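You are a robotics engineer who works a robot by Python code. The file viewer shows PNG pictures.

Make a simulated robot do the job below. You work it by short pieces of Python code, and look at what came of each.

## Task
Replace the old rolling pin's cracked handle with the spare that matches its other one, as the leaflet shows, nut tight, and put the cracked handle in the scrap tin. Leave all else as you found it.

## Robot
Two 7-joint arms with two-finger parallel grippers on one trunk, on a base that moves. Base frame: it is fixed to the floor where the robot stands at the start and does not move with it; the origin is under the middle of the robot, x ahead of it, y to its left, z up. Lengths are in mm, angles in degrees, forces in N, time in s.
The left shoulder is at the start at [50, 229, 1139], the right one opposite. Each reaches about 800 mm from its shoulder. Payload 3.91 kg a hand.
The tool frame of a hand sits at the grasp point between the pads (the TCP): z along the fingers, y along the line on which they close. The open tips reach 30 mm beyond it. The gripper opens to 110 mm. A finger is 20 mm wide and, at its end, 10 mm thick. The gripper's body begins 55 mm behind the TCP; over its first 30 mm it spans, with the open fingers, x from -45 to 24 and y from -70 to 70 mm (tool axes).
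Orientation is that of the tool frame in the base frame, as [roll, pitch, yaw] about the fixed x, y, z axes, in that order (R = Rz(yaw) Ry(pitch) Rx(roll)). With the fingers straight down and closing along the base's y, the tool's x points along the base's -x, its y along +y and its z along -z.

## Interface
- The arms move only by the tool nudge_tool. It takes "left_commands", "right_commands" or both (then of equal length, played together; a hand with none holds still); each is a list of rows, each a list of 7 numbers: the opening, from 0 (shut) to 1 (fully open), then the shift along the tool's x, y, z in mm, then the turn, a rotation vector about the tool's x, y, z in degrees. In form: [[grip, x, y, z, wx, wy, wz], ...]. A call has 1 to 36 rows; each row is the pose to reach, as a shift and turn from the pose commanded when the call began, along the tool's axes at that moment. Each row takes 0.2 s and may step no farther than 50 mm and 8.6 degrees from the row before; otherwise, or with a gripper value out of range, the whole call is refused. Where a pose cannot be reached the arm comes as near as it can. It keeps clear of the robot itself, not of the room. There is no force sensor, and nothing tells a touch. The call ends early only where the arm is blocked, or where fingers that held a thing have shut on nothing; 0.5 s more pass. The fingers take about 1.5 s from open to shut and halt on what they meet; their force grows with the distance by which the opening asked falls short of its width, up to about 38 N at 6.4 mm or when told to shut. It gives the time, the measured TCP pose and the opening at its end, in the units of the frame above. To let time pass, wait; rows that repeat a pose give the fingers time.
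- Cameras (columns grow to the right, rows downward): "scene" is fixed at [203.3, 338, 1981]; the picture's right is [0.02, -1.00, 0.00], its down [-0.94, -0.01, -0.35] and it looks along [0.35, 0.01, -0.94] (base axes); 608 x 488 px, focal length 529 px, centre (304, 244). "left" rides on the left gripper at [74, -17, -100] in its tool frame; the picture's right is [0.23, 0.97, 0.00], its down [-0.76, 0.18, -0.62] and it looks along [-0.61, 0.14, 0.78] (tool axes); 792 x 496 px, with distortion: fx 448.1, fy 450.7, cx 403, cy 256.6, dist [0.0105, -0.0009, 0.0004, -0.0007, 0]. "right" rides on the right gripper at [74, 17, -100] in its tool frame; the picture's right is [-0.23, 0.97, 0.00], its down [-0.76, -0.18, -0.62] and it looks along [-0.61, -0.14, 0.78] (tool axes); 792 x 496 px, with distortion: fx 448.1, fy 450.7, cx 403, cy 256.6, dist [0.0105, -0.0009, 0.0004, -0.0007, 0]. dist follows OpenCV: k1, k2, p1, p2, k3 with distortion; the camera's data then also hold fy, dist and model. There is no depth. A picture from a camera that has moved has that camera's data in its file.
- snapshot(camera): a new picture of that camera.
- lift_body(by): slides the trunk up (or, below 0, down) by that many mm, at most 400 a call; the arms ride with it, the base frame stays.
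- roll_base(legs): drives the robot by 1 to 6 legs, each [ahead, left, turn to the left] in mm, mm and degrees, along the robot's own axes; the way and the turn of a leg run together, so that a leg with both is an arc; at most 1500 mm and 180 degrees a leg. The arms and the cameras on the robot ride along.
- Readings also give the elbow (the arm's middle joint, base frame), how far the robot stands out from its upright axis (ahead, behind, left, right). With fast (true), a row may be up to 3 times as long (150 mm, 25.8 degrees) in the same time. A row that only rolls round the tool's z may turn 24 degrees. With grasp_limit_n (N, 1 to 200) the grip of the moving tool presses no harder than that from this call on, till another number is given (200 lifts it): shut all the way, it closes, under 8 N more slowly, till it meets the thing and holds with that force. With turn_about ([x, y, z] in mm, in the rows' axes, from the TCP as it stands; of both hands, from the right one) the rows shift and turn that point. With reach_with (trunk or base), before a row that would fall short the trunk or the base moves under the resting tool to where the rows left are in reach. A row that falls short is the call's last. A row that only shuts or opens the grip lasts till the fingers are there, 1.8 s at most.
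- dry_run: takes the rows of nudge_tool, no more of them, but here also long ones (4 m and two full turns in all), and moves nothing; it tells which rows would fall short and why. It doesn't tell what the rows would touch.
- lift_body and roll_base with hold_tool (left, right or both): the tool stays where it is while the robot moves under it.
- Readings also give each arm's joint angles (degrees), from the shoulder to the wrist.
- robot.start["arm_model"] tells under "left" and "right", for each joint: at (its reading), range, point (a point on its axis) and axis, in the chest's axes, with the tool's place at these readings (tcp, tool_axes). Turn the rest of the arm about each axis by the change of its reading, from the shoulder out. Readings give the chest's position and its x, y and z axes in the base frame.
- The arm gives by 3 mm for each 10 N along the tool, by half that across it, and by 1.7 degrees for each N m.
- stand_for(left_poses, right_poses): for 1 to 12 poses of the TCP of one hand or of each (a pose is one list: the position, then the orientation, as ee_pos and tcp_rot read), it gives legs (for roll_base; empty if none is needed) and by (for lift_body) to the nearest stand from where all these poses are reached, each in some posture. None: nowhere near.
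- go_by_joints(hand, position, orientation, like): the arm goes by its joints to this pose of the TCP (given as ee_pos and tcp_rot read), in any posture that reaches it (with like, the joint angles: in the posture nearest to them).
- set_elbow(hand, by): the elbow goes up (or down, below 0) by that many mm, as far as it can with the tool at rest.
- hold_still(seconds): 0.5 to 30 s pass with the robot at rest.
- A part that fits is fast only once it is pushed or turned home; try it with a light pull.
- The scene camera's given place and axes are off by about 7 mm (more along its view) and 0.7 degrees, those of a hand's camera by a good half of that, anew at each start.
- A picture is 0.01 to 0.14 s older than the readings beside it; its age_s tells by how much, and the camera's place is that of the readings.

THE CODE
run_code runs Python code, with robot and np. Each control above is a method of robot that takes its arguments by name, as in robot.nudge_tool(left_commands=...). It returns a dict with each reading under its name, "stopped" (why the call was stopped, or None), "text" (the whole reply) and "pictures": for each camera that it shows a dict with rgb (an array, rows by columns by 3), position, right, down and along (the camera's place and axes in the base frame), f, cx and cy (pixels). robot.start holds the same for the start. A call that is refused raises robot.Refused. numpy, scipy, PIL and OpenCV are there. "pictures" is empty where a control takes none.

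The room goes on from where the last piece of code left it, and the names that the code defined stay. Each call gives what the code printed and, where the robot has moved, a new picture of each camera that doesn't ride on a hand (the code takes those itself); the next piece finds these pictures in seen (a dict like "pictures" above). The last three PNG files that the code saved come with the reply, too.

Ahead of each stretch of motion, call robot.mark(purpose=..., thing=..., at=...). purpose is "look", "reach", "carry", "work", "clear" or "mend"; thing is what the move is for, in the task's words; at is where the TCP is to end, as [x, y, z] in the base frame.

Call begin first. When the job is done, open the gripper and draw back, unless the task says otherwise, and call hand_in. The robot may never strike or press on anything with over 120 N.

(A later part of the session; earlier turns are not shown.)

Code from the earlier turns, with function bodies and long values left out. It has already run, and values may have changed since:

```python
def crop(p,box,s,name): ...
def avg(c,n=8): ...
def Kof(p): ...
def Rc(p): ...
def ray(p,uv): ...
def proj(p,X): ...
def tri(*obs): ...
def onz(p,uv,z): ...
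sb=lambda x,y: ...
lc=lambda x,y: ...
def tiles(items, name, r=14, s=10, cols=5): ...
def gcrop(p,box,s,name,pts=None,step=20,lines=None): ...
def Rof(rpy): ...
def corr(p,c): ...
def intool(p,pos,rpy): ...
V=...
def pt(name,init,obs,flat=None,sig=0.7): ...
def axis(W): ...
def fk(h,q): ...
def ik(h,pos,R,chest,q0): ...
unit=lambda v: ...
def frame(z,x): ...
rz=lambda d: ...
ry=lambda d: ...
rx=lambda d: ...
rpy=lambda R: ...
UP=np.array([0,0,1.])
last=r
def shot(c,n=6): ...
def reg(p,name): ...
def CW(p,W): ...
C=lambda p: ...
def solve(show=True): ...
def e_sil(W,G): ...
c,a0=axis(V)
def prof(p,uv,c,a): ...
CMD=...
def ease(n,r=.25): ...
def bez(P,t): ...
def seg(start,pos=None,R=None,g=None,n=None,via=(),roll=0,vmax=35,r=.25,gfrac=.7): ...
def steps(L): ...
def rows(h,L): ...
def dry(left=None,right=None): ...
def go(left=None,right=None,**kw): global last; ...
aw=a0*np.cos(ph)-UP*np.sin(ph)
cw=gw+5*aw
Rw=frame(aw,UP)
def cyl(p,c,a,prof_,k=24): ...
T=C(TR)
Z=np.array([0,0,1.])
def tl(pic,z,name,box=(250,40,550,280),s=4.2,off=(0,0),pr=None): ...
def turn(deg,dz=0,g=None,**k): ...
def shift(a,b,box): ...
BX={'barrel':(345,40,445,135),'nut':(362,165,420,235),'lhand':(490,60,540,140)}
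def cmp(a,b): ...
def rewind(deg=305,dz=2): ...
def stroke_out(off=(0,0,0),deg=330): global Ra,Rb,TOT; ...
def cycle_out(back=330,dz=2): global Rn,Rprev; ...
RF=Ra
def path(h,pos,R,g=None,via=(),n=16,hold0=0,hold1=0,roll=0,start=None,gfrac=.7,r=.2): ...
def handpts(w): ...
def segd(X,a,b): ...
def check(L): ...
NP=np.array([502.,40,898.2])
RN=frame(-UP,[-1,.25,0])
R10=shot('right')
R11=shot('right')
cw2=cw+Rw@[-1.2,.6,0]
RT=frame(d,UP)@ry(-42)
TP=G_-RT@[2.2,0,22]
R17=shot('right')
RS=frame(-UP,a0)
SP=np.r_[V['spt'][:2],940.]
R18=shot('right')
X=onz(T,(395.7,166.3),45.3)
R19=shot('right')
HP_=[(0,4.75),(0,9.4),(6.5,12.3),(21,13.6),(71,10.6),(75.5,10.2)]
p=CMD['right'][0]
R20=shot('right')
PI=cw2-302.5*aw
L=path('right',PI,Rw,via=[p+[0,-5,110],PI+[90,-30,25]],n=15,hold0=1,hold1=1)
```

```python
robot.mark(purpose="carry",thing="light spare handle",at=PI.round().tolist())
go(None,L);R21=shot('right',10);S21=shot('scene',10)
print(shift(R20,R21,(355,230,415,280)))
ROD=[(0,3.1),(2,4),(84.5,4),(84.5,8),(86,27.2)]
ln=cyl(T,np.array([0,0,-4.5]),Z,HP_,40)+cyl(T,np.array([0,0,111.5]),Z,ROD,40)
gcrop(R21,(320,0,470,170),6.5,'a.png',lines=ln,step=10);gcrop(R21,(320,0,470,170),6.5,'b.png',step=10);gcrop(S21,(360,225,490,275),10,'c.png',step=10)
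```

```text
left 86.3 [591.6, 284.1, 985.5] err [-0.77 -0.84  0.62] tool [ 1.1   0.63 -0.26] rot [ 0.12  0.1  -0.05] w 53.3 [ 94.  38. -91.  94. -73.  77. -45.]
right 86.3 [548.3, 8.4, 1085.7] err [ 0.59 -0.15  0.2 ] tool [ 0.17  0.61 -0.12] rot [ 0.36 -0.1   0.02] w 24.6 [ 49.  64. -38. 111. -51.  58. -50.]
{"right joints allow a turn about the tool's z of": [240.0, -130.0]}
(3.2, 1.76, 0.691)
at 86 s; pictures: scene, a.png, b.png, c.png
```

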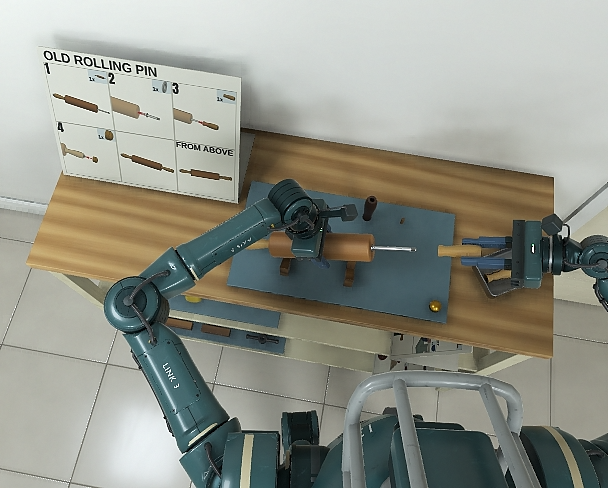

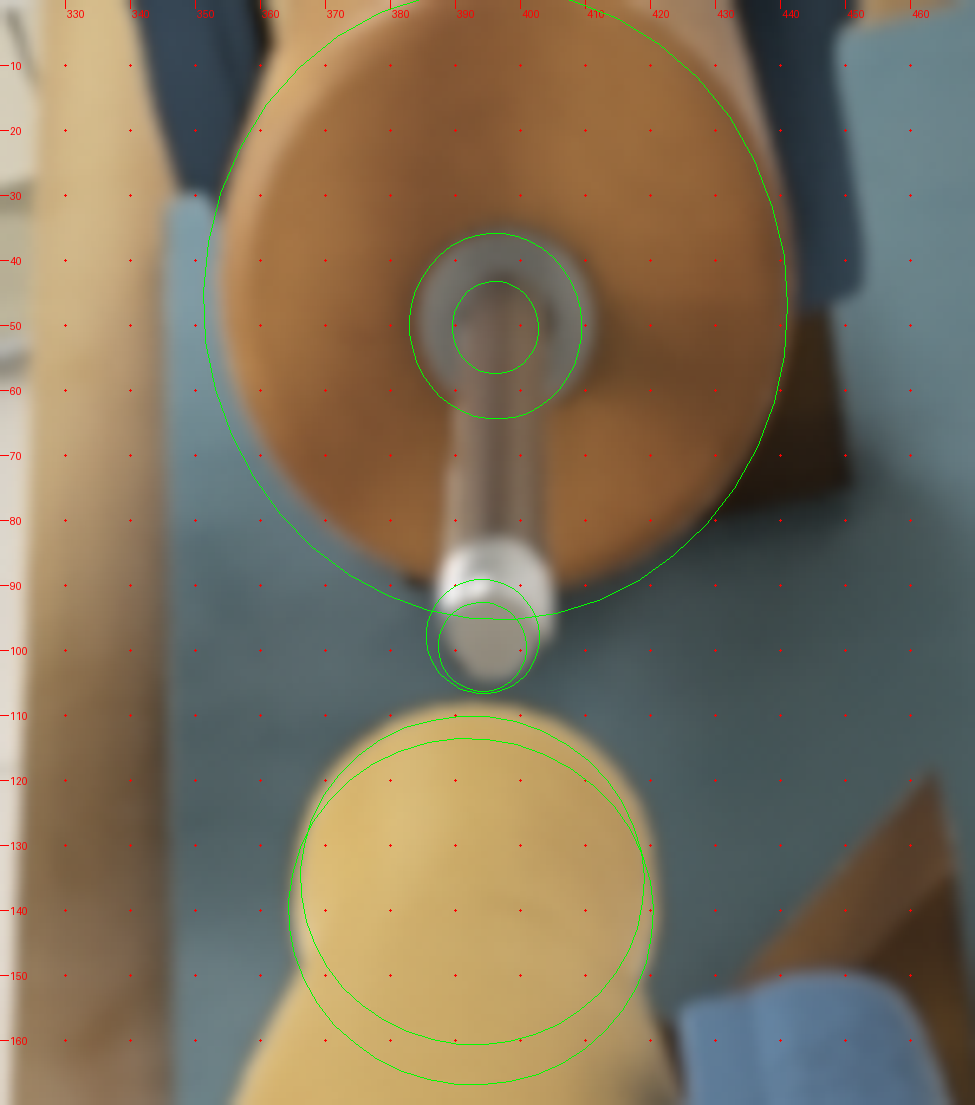

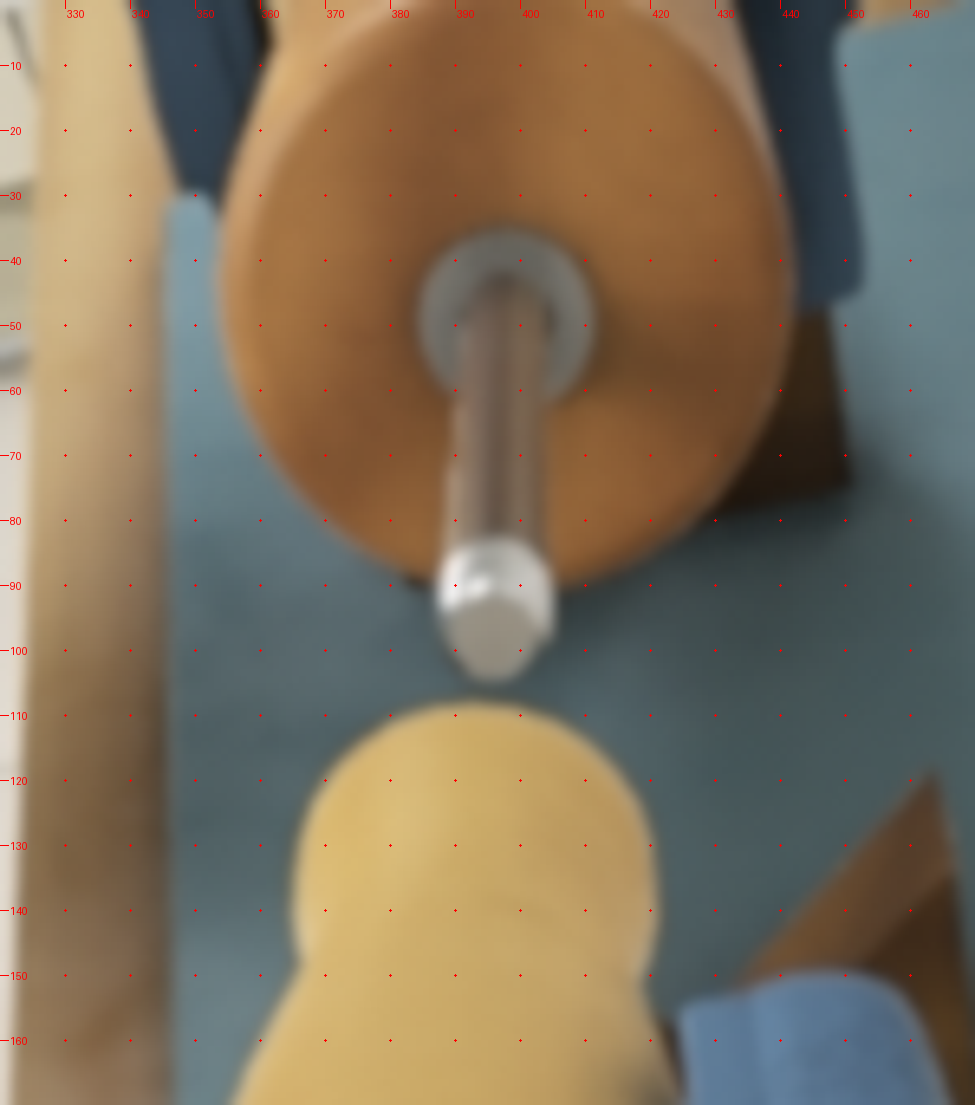

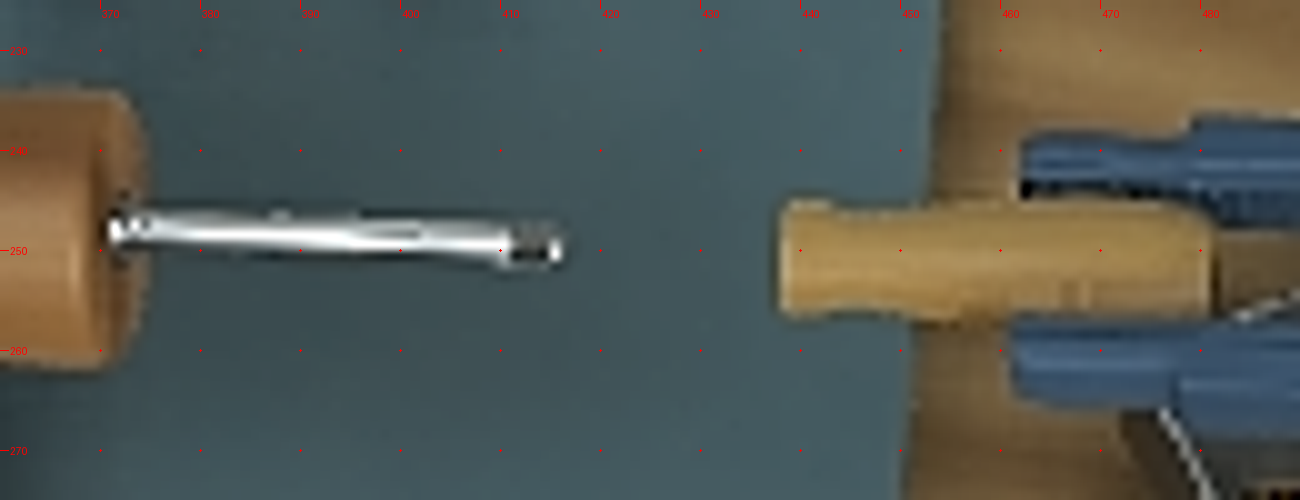

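```python
P1=PI+Rw@[.1,.5,0]
robot.mark(purpose="work",thing="light spare handle",at=(P1+124.5*aw).round().tolist())
La=shot('left')
go(None,seg(CMD['right'],P1+49*aw,n=8,via=[P1+25*aw,P1+40*aw]));R22=shot('right');Lb=shot('left');S22=shot('scene')
print('left follows',shift(La,Lb,(335,5,362,70)),'in hand',shift(R21,R22,(355,230,415,280)))
ln=cyl(T,np.array([0,0,-4.5]),Z,HP_,40)+cyl(T,np.array([0,0,62.5]),Z,ROD[2:],40)
gcrop(R22,(280,0,500,300),3.6,'a.png',lines=ln);gcrop(S22,(360,225,490,275),10,'c.png',step=10)
```

```text
left 88.3 [591.6, 284.1, 985.5] err [-0.77 -0.84  0.62] tool [ 1.1   0.63 -0.26] rot [ 0.12  0.1  -0.05] w 53.3 [ 94.  38. -91.  94. -73.  77. -45.]
right 88.3 [554.9, 53.7, 1067.6] err [-0.55 -0.28 -1.24] tool [-1.28 -0.5   0.08] rot [ 0.17 -0.1   0.05] w 24.6 [ 53.  58. -44. 112. -58.  53. -46.]
{"right joints allow a turn about the tool's z of": [280.0, -130.0]}
left follows (-0.0, -0.09, 0.996) in hand (0.03, -0.03, 0.999)
at 88 s; pictures: scene, a.png, c.png
```

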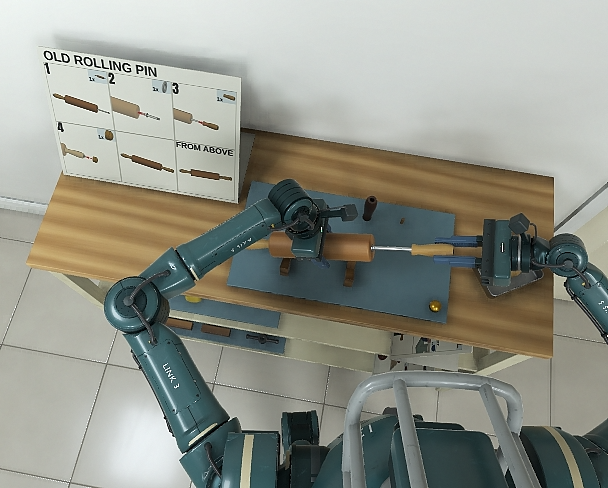

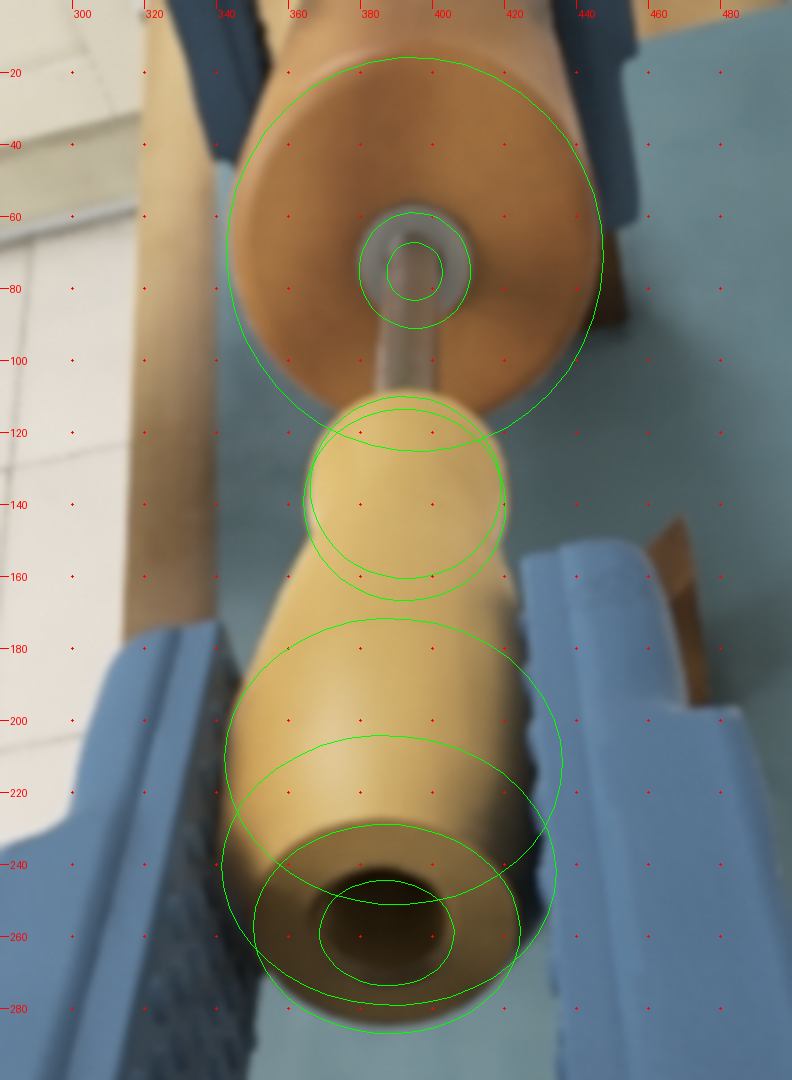

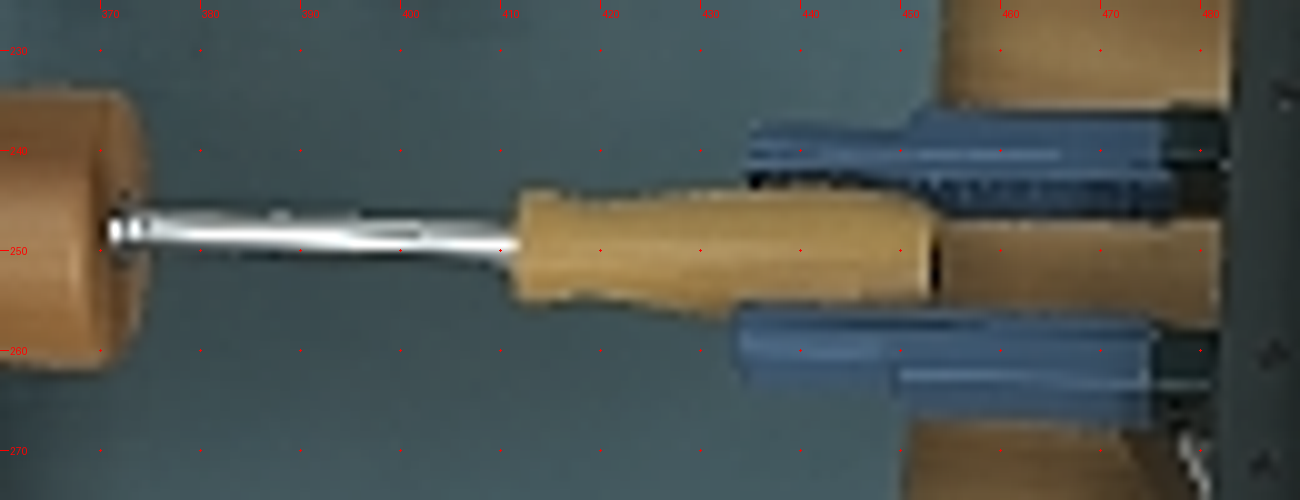

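```python
go(None,seg(CMD['right'],P1+Rw@[.5,-.2,126],n=9));R23=shot('right');Lb=shot('left');S23=shot('scene')
print('left follows',shift(La,Lb,(335,5,362,70)),'in hand',shift(R21,R23,(360,105,425,160)))
ln=cyl(T,np.array([0,0,-4.5]),Z,[(0,9.4),(-8,3.1),(77.5,27.2)],40)
gcrop(R23,(280,40,500,320),4,'a.png',lines=ln);gcrop(S23,(360,225,490,275),10,'c.png',step=10)
```

```text
left 90.3 [592.5, 286.3, 985.4] err [0.13 1.36 0.52] tool [-1.11  0.09 -0.96] rot [ 0.12  0.2  -0.05] w 53.3 [ 94.  38. -91.  94. -73.  77. -45.]
right 90.3 [567.2, 124.3, 1043.9] err [ 0.53 -1.33  0.93] tool [ 0.45  0.73 -1.48] rot [ 0.16 -0.1   0.01] w 24.6 [ 56.  48. -52. 110. -70.  47. -39.]
{"right joints allow a turn about the tool's z of": [300.0, -130.0]}
left follows (0.26, -1.72, 0.992) in hand (-0.34, 2.64, 0.935)
at 90 s; pictures: scene, a.png, c.png
```

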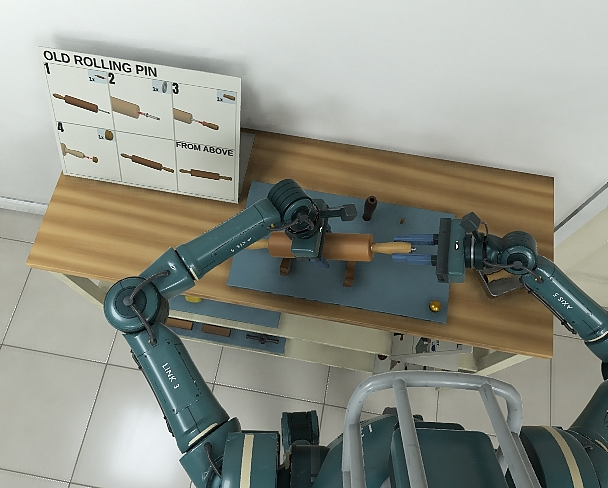

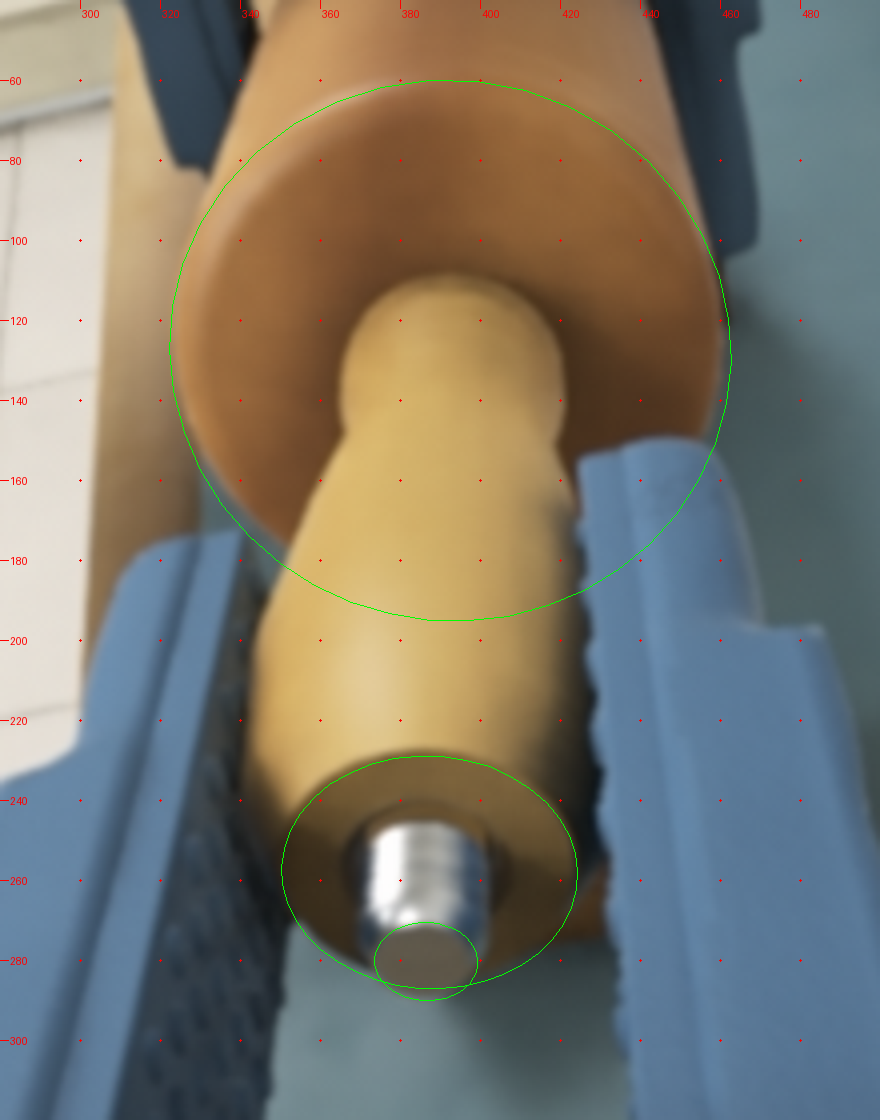

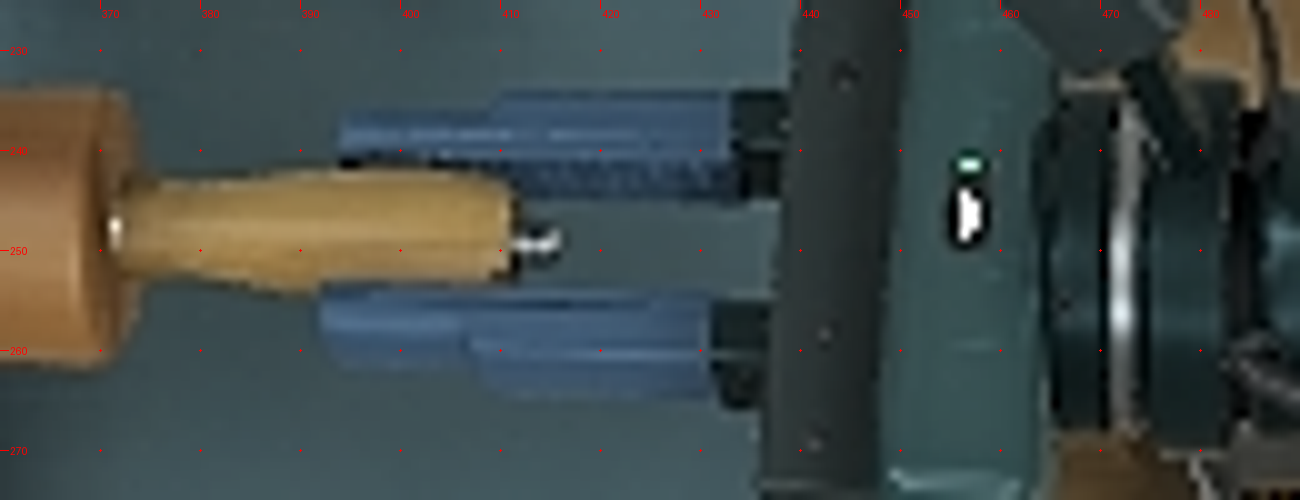

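```python
p=CMD['right'][0]
robot.mark(purpose="clear",thing="light spare handle",at=p.round().tolist())
go(None,[[p,Rw,.42]]);R24=shot('right')
NP2=NP+[0,0,.6]
L=seg(CMD['right'],p-38*aw,n=4,r=.01);L=[[p-d*aw,Rw,.42] for d in(5,16,32)]
s=L[-1];n=16
L2_=path('right',NP2,RN,.38,via=[s[0]-75*aw,[500,10,1020],NP2+50*UP],n=n,hold0=1,hold1=3,start=s,r=.12)
v=np.minimum(1,(n-np.arange(n)-.5)/4+.1);t=np.cumsum(v)/v.sum()
for i in range(n):L2_[i][0]=bez([s[0],s[0]-75*aw,[500,10,1020],NP2+50*UP,NP2],t[i])
L+=L2_;print(steps([CMD['right']]+L));check(L);dry(None,L)
gcrop(R24,(280,40,500,320),3,'a.png',lines=ln)
```

```text
left 91.1 [592.6, 284.4, 985.4] err [ 0.23 -0.54  0.52] tool [ 0.64 -0.31 -0.32] rot [0.09 0.1  0.04] w 53.3 [ 94.  38. -91.  94. -73.  77. -45.]
right 91.1 [568.2, 124.5, 1042.2] err [ 1.53 -1.13 -0.77] tool [-1.02  1.68 -0.56] rot [ 0.26 -0.2   0.02] w 46.3 [ 56.  48. -52. 110. -70.  47. -39.]
{"right joints allow a turn about the tool's z of": [300.0, -130.0]}
steps (np.float64(18.330106364930366), np.float64(9.614765978530015))
(np.float64(18.880409800035544), np.float64(9.614765978530015))
[ 566.  121. 1045.] pin 10 spare 124 dark 124 low 1021 [ 56.  48. -52. 111. -69.  47. -39.] 0.0
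[ 564.  111. 1048.] pin 10 spare 125 dark 131 low 1025 [ 56.  50. -51. 111. -67.  47. -40.] 0.0
[ 562.   96. 1054.] pin 10 spare 129 dark 142 low 1030 [ 55.  53. -50. 112. -65.  48. -41.] 0.0
[ 558.   78. 1059.] pin 15 spare 134 dark 155 low 1035 [ 55.  56. -49. 112. -61.  49. -44.] 0.0
[ 552.   63. 1059.] pin 21 spare 140 dark 167 low 1037 [ 56.  57. -48. 111. -59.  54. -48.] 0.0
[ 545.   51. 1056.] pin 26 spare 145 dark 176 low 1029 [ 58.  57. -48. 109. -59.  63. -54.] 0.0
[ 538.   42. 1049.] pin 31 spare 149 dark 183 low 1018 [ 60.  56. -48. 108. -60.  71. -59.] 0.0
[ 531.   36. 1040.] pin 36 spare 151 dark 188 low 1006 [ 61.  54. -48. 108. -63.  78. -64.] 0.0
[ 524.   31. 1028.] pin 46 spare 153 dark 192 low 992 [ 62.  53. -49. 108. -67.  84. -69.] 0.0
[ 518.   29. 1015.] pin 58 spare 154 dark 195 low 977 [ 63.  51. -50. 108. -71.  89. -73.] 0.0
[ 513.   29. 1000.] pin 64 spare 156 dark 197 low 962 [ 64.  49. -52. 110. -76.  93. -77.] 0.0
[509.  29. 984.] pin 54 spare 153 dark 200 low 946 [ 64.  47. -54. 111. -81.  97. -81.] 0.0
[506.  31. 968.] pin 52 spare 145 dark 190 low 931 [ 64.  44. -56. 113. -87. 100. -85.] 0.0
[504.  34. 951.] pin 47 spare 138 dark 180 low 917 [ 64.  42. -58. 114. -94. 103. -89.] 0.0
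[503.  36. 935.] pin 39 spare 135 dark 173 low 903 [  63.   39.  -61.  116. -101.  106.  -93.] 0.0
[502.  39. 920.] pin 31 spare 132 dark 169 low 890 [  62.   38.  -63.  117. -106.  107.  -95.] 0.0
[502.  40. 909.] pin 35 spare 129 dark 167 low 879 [  61.   38.  -64.  116. -107.  106.  -95.] 0.0
[502.  40. 902.] pin 38 spare 128 dark 166 low 872 [  60.   38.  -64.  116. -108.  105.  -96.] 0.0
[502.  40. 899.] pin 40 spare 127 dark 166 low 869 [  60.   38.  -65.  116. -109.  105.  -96.] 0.0
every row is in reach
at 91 s; pictures: scene, a.png
```

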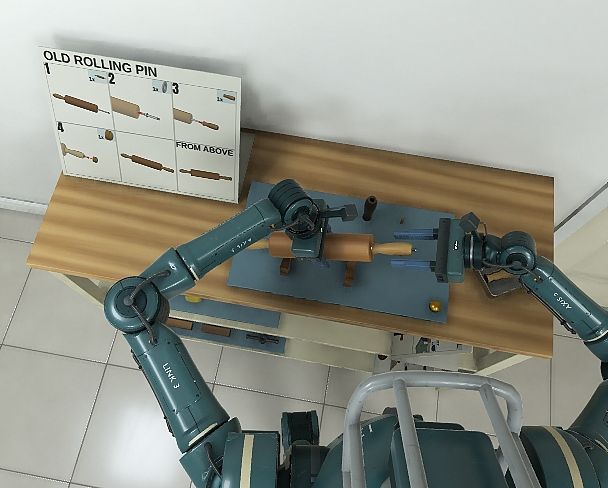

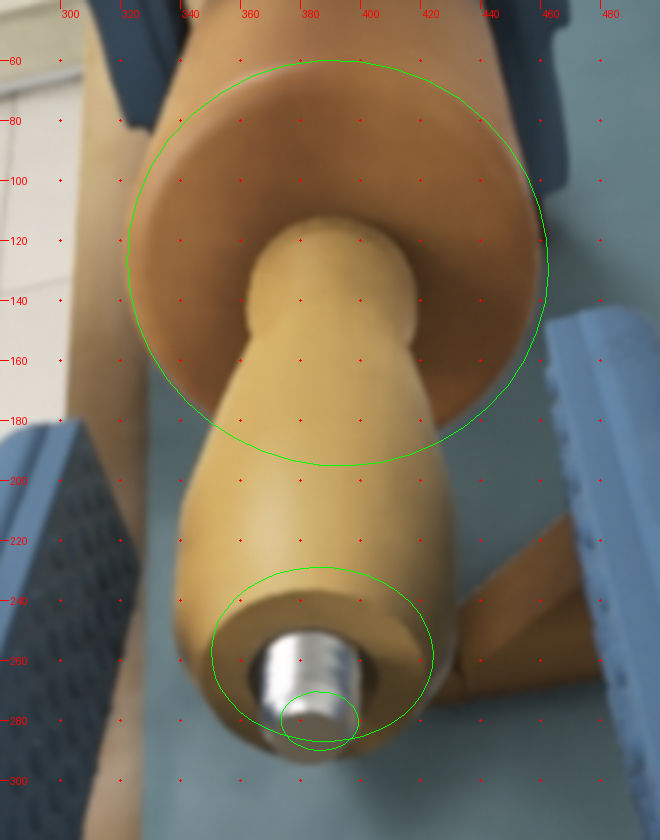

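```python
Q=seg(CMD['right'],NP2,RN,n=15,r=.12)
for i in range(len(L)):L[i][1]=Rw if i<2 else Q[min(i-2,14)][1]
print(steps([CMD['right']]+L),[round(segd(p+handpts(110*g)@R.T,cw-100*aw,cw-180*aw)-14) for p,R,g in L])
robot.mark(purpose="reach",thing="nut",at=NP2.round().tolist())
go(None,L);R25=shot('right');print(shift(R11,R25,(350,148,430,245)))
tl(R25,31,'a.png',pr=[(0,12),(-10.5,12)],s=6,box=(300,120,480,270))
```

```text
(np.float64(18.880409800035544), np.float64(7.647757986941676)) [10, 10, 11, 10, 16, 23, 28, 36, 46, 59, 63, 55, 52, 51, 44, 36, 35, 38, 40]
left 95.3 [592.6, 284.6, 985.5] err [ 0.23 -0.34  0.62] tool [ 0.49 -0.28 -0.48] rot [0.09 0.1  0.04] w 53.3 [ 94.  38. -91.  94. -73.  77. -45.]
right 95.3 [501.8, 38.4, 898.9] err [-0.2 -1.6  0.1] tool [-0.19 -1.6  -0.1 ] rot [0.1  0.   0.06] w 43.2 [  67.   41.  -73.  116. -105.   99.  -94.]
{"right joints allow a turn about the tool's z of": [270.0, -80.0]}
(0.25, 3.22, 0.995)
at 95 s; pictures: scene, a.png
```

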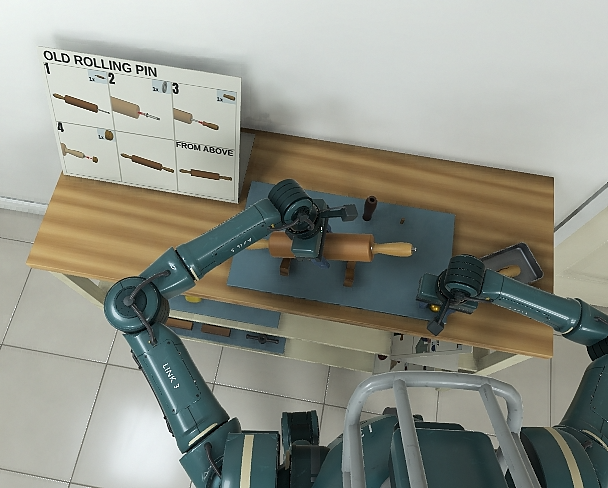

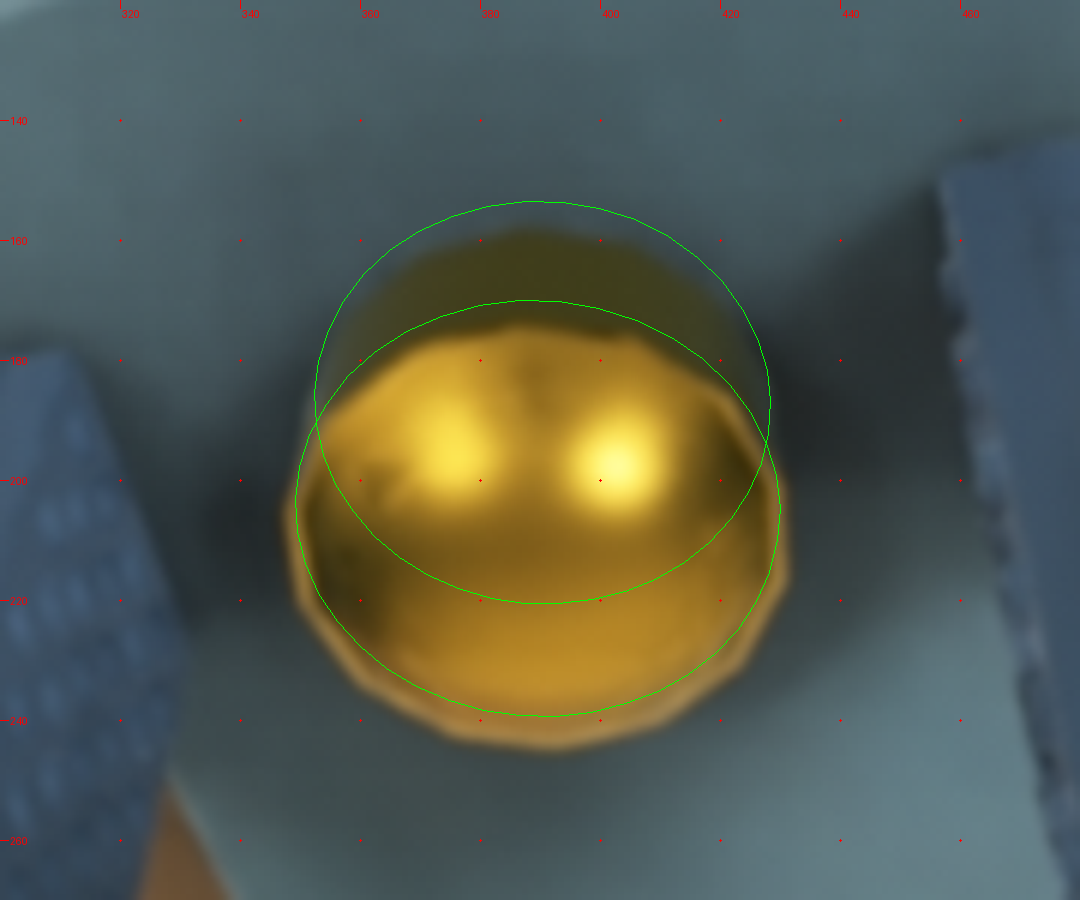

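```python
p=NP2+RN@[-1.5,0,0]
go(None,[[p,RN,.32],[p,RN,0]]);R26=shot('right');print(shift(R10,R26,(358,148,422,245)))
cw3=cw2+Rw@[.3,.3,0];RQ=Rw@rz(-118);PN=cw3-256*aw
L=path('right',PN,RQ,via=[p+55*UP,[500,10,1020],PN-30*aw],n=16,hold0=2,hold1=1)
print([round(segd(p+handpts(24)@R.T,cw-100*aw,cw-180*aw)-14) for p,R,g in L])
if 22<last['right_width']<26:
    robot.mark(purpose="carry",thing="nut",at=PN.round().tolist())
    go(None,L);R27=shot('right',10)
    ln=cyl(T,np.array([0,0,31]),Z,[(0,12),(-10.5,12),(34,3.1),(42,9.4),(120,27.2)],40)
    gcrop(R27,(310,60,470,260),5.4,'a.png',lines=ln,step=10);gcrop(R27,(310,60,470,260),5.4,'b.png',step=10)
```

```text
left 96.0 [592.6, 284.6, 985.4] err [ 0.23 -0.34  0.52] tool [ 0.46 -0.28 -0.39] rot [0.09 0.1  0.04] w 53.3 [ 94.  38. -91.  94. -73.  77. -45.]
right 96.0 [503.5, 40.0, 898.6] err [ 0.04  0.36 -0.2 ] tool [0.04 0.36 0.2 ] rot [-0.   -0.    0.06] w 23.9 [  67.   41.  -73.  116. -105.   99.  -94.]
{"right joints allow a turn about the tool's z of": [270.0, -80.0]}
(-0.34, -1.37, 0.972)
steps (np.float64(18.382067874387655), np.float64(6.8656887710685615))
[38, 33, 33, 40, 46, 53, 66, 69, 57, 49, 45, 44, 43, 40, 37, 34]
left 99.5 [592.7, 284.6, 985.4] err [ 0.33 -0.34  0.52] tool [ 0.44 -0.38 -0.4 ] rot [0.09 0.1  0.04] w 53.3 [ 94.  38. -91.  94. -73.  77. -45.]
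right 99.5 [554.2, 51.1, 1069.1] err [-0.7  -0.66 -0.78] tool [ 0.98 -0.6  -0.45] rot [-0.07  0.15  0.02] w 23.5 [  48.   56.  -38.  112.  -60.   56. -162.]
{"right joints allow a turn about the tool's z of": [360.0, -10.0]}
at 100 s; pictures: scene, a.png, b.png
```

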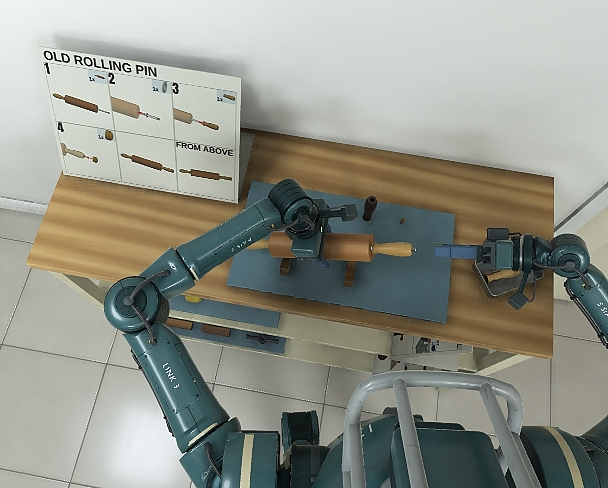

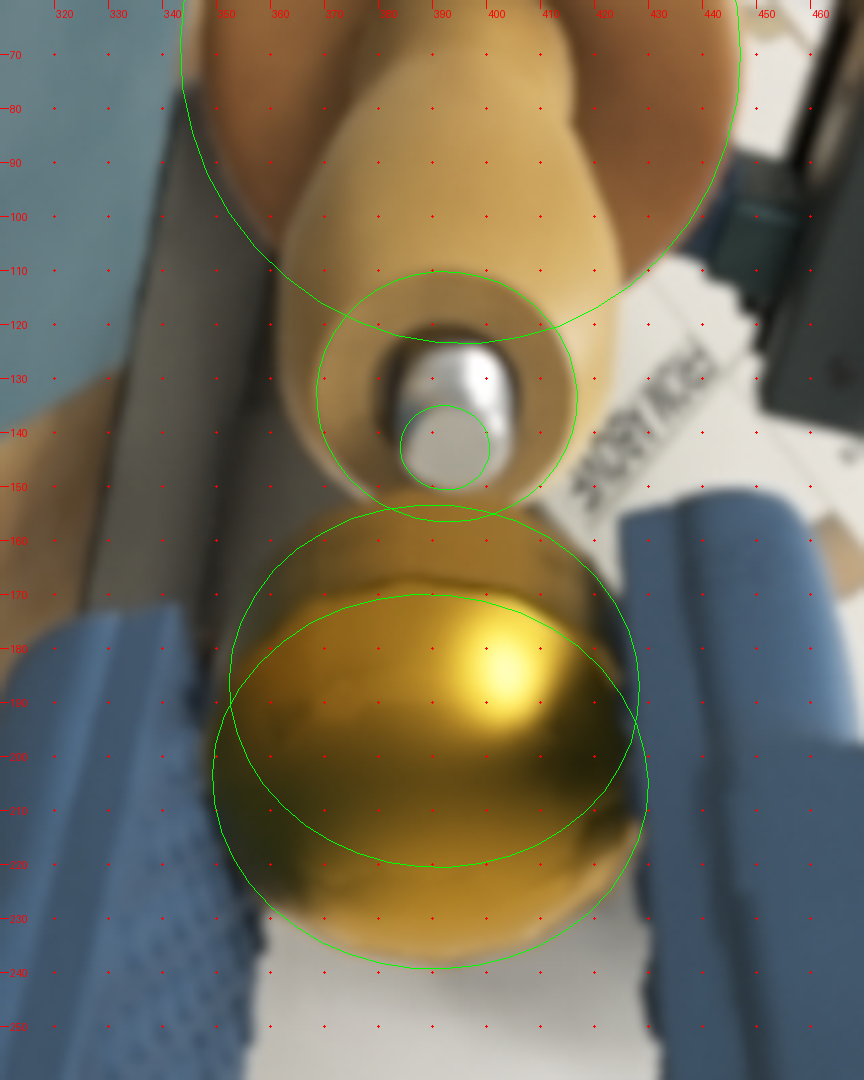

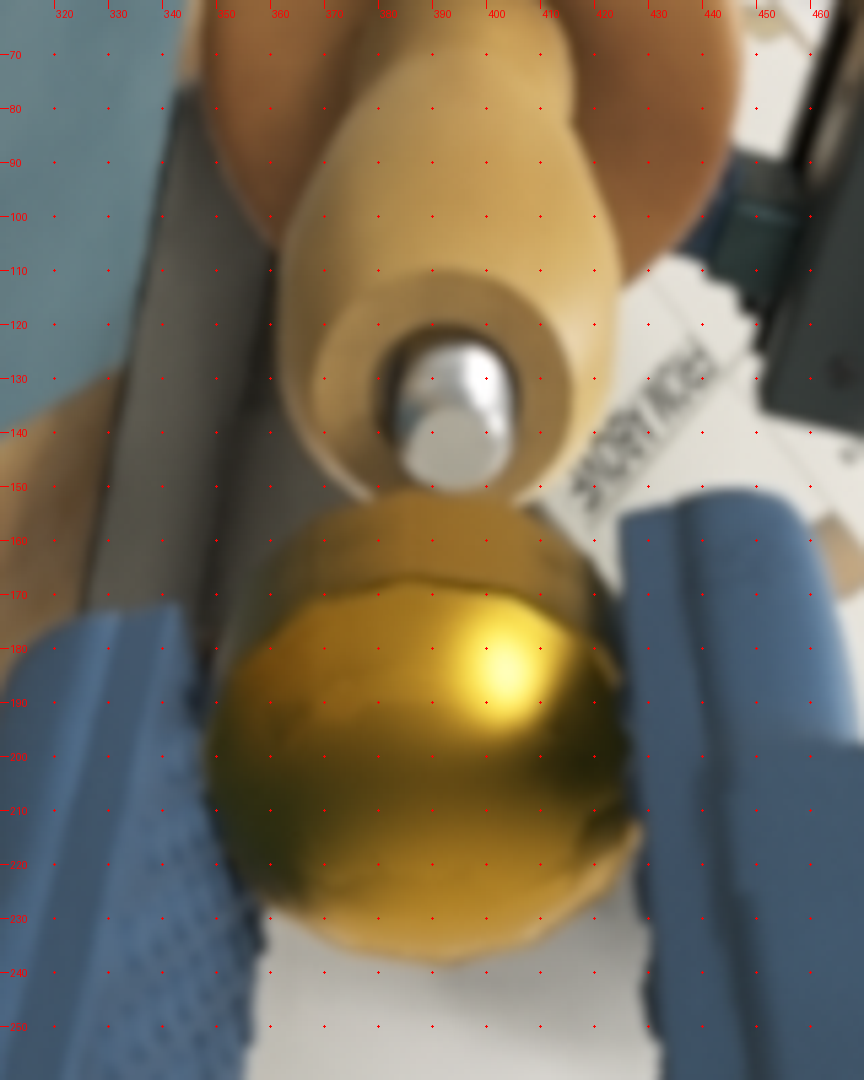

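```python
P2=PN+RQ@[-.8,.45,0];La=shot('left');Lfree=La
robot.mark(purpose="work",thing="nut",at=(P2+39*aw).round().tolist())
go(None,seg(CMD['right'],P2+39*aw,n=8,via=[P2+22*aw,P2+33*aw]));R28=shot('right');Lb=shot('left')
print('left follows',shift(La,Lb,(335,5,362,70)),'in hand',shift(R27,R28,BX['nut']))
BX['barrel']=(432,50,458,125);BX['lhand']=(470,50,540,140);cmp(RF,R28)
tl(R28,31,'a.png',pr=[(83,27.2),(0,12),(-10.5,12)])
```

```text
left 101.3 [592.8, 284.8, 985.2] err [ 0.43 -0.14  0.32] tool [ 0.17 -0.44 -0.28] rot [0.09 0.1  0.04] w 53.3 [ 94.  38. -91.  94. -73.  77. -45.]
right 101.3 [562.7, 87.2, 1056.7] err [ 1.5  -0.93 -0.57] tool [-1.08 -1.44 -0.45] rot [-0.07  0.19  0.11] w 23.5 [  50.   51.  -42.  112.  -67.   53. -159.]
{"right joints allow a turn about the tool's z of": [360.0, -10.0]}
left follows (0.06, -0.44, 0.995) in hand (-0.07, -0.08, 0.993)
{'barrel': (-2.2, -1.52, 0.984), 'nut': (0.18, -1.73, 0.983), 'lhand': (-0.49, -4.5, 0.948)}
at 101 s; pictures: scene, a.png
```

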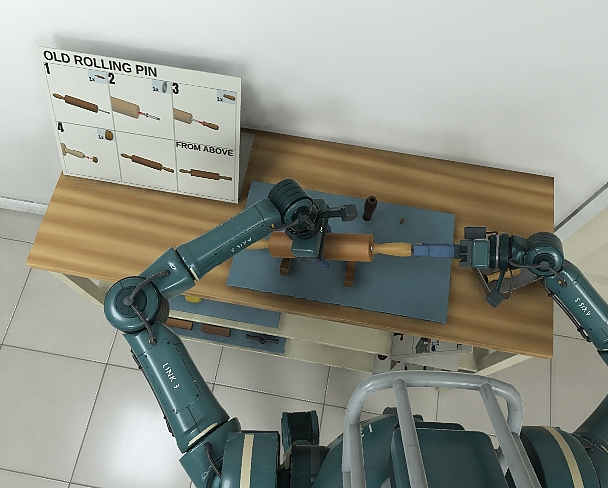

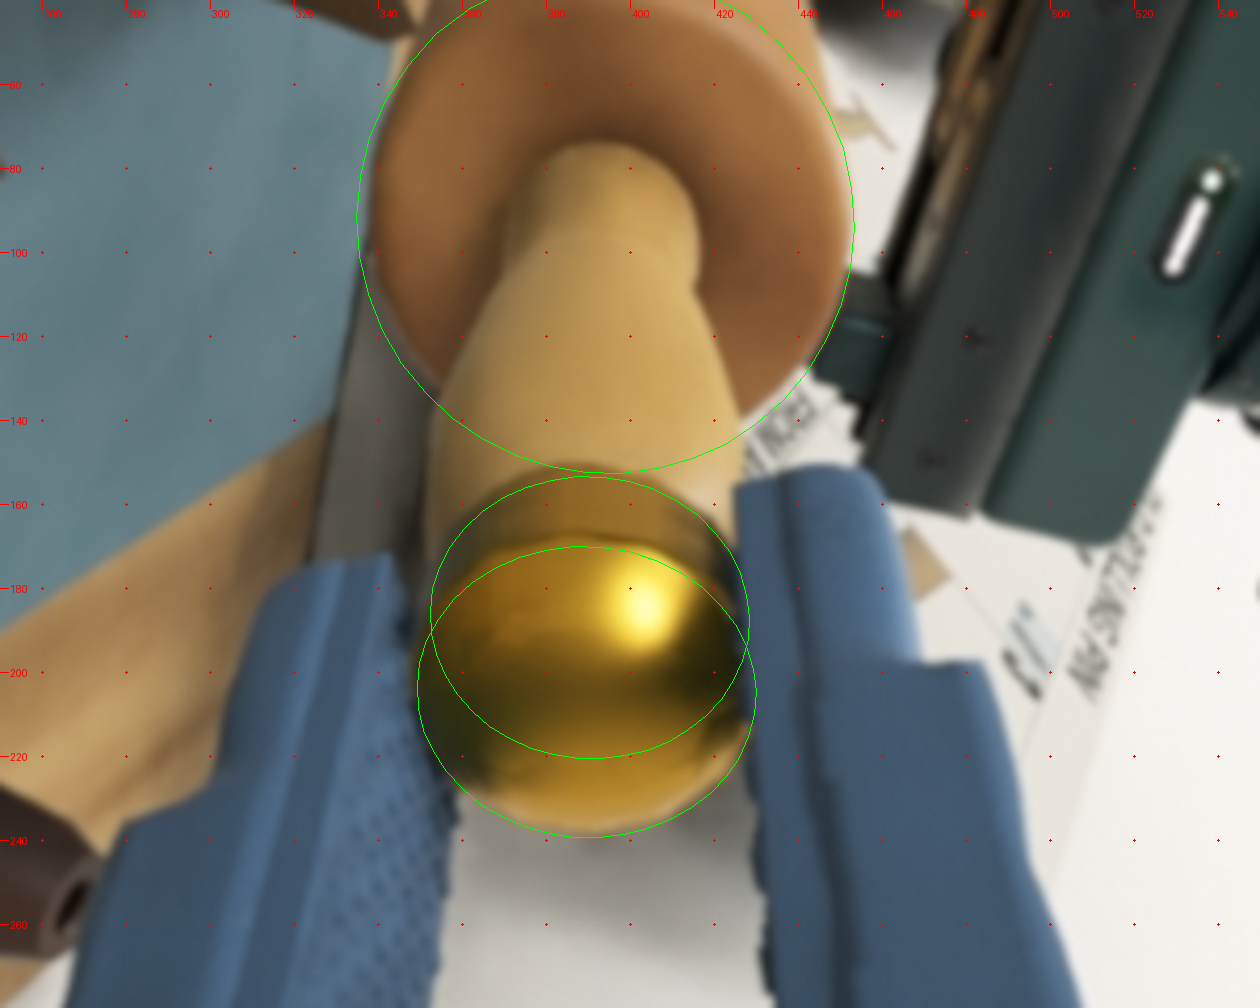

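```python
p,R,_=CMD['right'];s=[p+1.0*aw,R,0]
go(None,[s]+seg(s,s[0]+1.2*aw,None,0,roll=328));Ra=shot('right');La=shot('left')
turn(0,-3.5,n=2);Rb=shot('right');Lb=shot('left');BX['lhand']=(470,70,540,125)
print('left',shift(Lfree,La,(335,5,362,70)),shift(Lfree,Lb,(335,5,362,70)));cmp(Ra,Rb);cmp(Rn,Rb)
tl(Rb,31,'a.png',pr=[(82,27.2),(0,12),(-10.5,12)])
```

```text
left 105.3 [593.8, 285.3, 984.6] err [ 1.43  0.36 -0.28] tool [-0.64 -1.35  0.06] rot [ 0.02 -0.1  -0.05] w 53.3 [ 94.  38. -91.  94. -73.  77. -45.]
right 105.3 [561.9, 88.1, 1055.8] err [ 0.38 -2.07 -0.71] tool [ 0.82 -1.28 -1.62] rot [-0.    0.07  0.28] w 23.5 [  98.   60. -104.  112.  -25.   32.  140.]
{"right joints allow a turn about the tool's z of": [80.0, -340.0]}
left 106.1 [591.5, 282.9, 985.0] err [-0.87 -2.04  0.12] tool [2.06 0.54 0.62] rot [ 0.22 -0.1  -0.05] w 53.3 [ 94.  38. -91.  94. -73.  76. -45.]
right 106.1 [561.1, 87.1, 1058.0] err [0.09 0.18 0.29] tool [-0.32  0.11  0.08] rot [-0.03  0.14 -0.02] w 23.5 [  98.   60. -104.  112.  -25.   32.  140.]
{"right joints allow a turn about the tool's z of": [80.0, -340.0]}
left (0.57, -2.98, 0.987) (-0.21, 1.48, 0.989)
{'barrel': (-0.18, 0.48, 0.997), 'nut': (-0.05, -0.0, 1.0), 'lhand': (-0.34, 0.51, 0.998)}
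{'barrel': (-0.67, 0.1, 0.981), 'nut': (-0.11, -0.61, 0.939), 'lhand': (-0.71, -0.71, 0.997)}
at 106 s; pictures: scene, a.png
```

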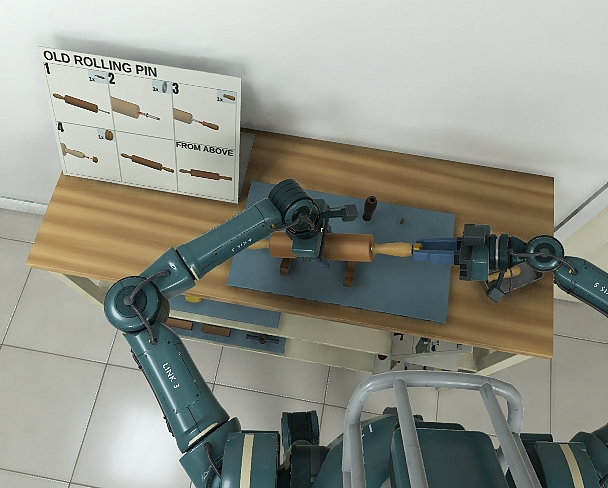

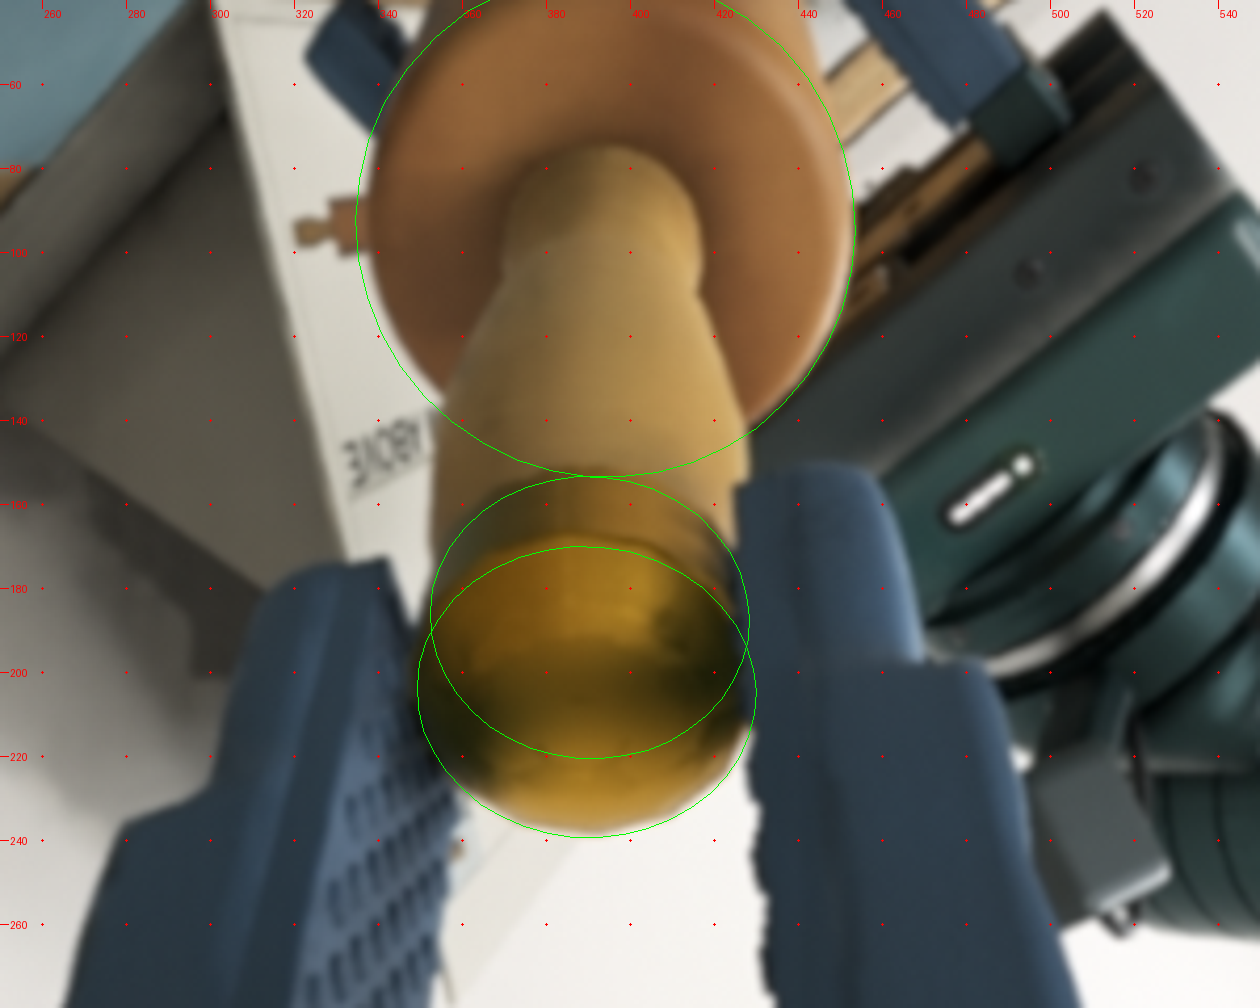

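```python
TIN=328
def back_in(dz=0,deg=328):
    global Ru
    Ru=rewind(-deg,dz);s=shift(RF,Ru,(352,165,424,243));print('nut vs RF',s,'barrel',shift(R28,Ru,(365,62,425,100)));return s
def stroke_in(s,deg=328):
    global TIN,Ra,La,Rs,Ls
    p,R,g=CMD['right'];p2=p+R@np.array([-s[1]/3*.5,s[0]/3.3*.7,0])
    L=[[p2,R,g],[p2,R,0]];L+=seg(L[-1],p2+1.25*deg/360*R[:,2],None,0,roll=deg)
    go(None,L);TIN+=deg;Ra=shot('right');La=shot('left')
    print('TIN',TIN,'left',shift(Lfree,La,(335,5,362,70)),shift(Lfree,La,(590,120,700,215)))
s=back_in(1.5);tl(Ru,31,'a.png',pr=[(82,27.2),(0,12),(-10.5,12)],s=3)
if abs(s[0])<8 and abs(s[1])<7 and s[2]>.85:
    stroke_in(s);tl(Ra,31,'b.png',pr=[(81,27.2),(0,12),(-10.5,12)],s=3)
```

```text
left 110.5 [591.7, 283.4, 984.8] err [-0.67 -1.54 -0.08] tool [1.5  0.42 0.63] rot [ 0.09 -0.1   0.04] w 53.3 [ 94.  38. -91.  94. -73.  77. -45.]
right 110.5 [561.5, 87.6, 1056.8] err [ 0.27 -0.72 -0.4 ] tool [-0.06 -0.71 -0.49] rot [ 0.08  0.03 -0.04] w 34.0 [  50.   51.  -42.  112.  -67.   53. -159.]
{"right joints allow a turn about the tool's z of": [360.0, -10.0]}
nut vs RF (0.07, -0.97, 0.914) barrel (-0.96, 0.68, 0.998)
left 115.1 [591.9, 284.0, 985.2] err [-0.47 -0.94  0.32] tool [1.05 0.32 0.04] rot [ 0.12 -0.2  -0.05] w 53.3 [ 94.  38. -91.  94. -73.  77. -45.]
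right 115.1 [561.8, 89.1, 1056.0] err [ 0.56 -0.28 -0.75] tool [ 0.37 -0.9   0.08] rot [-0.2   0.07  0.28] w 23.7 [  99.   60. -104.  112.  -24.   31.  139.]
{"right joints allow a turn about the tool's z of": [80.0, -340.0]}
TIN 656 left (0.21, -1.06, 0.989) (0.29, -1.3, 0.998)
at 115 s; pictures: scene, a.png, b.png
```

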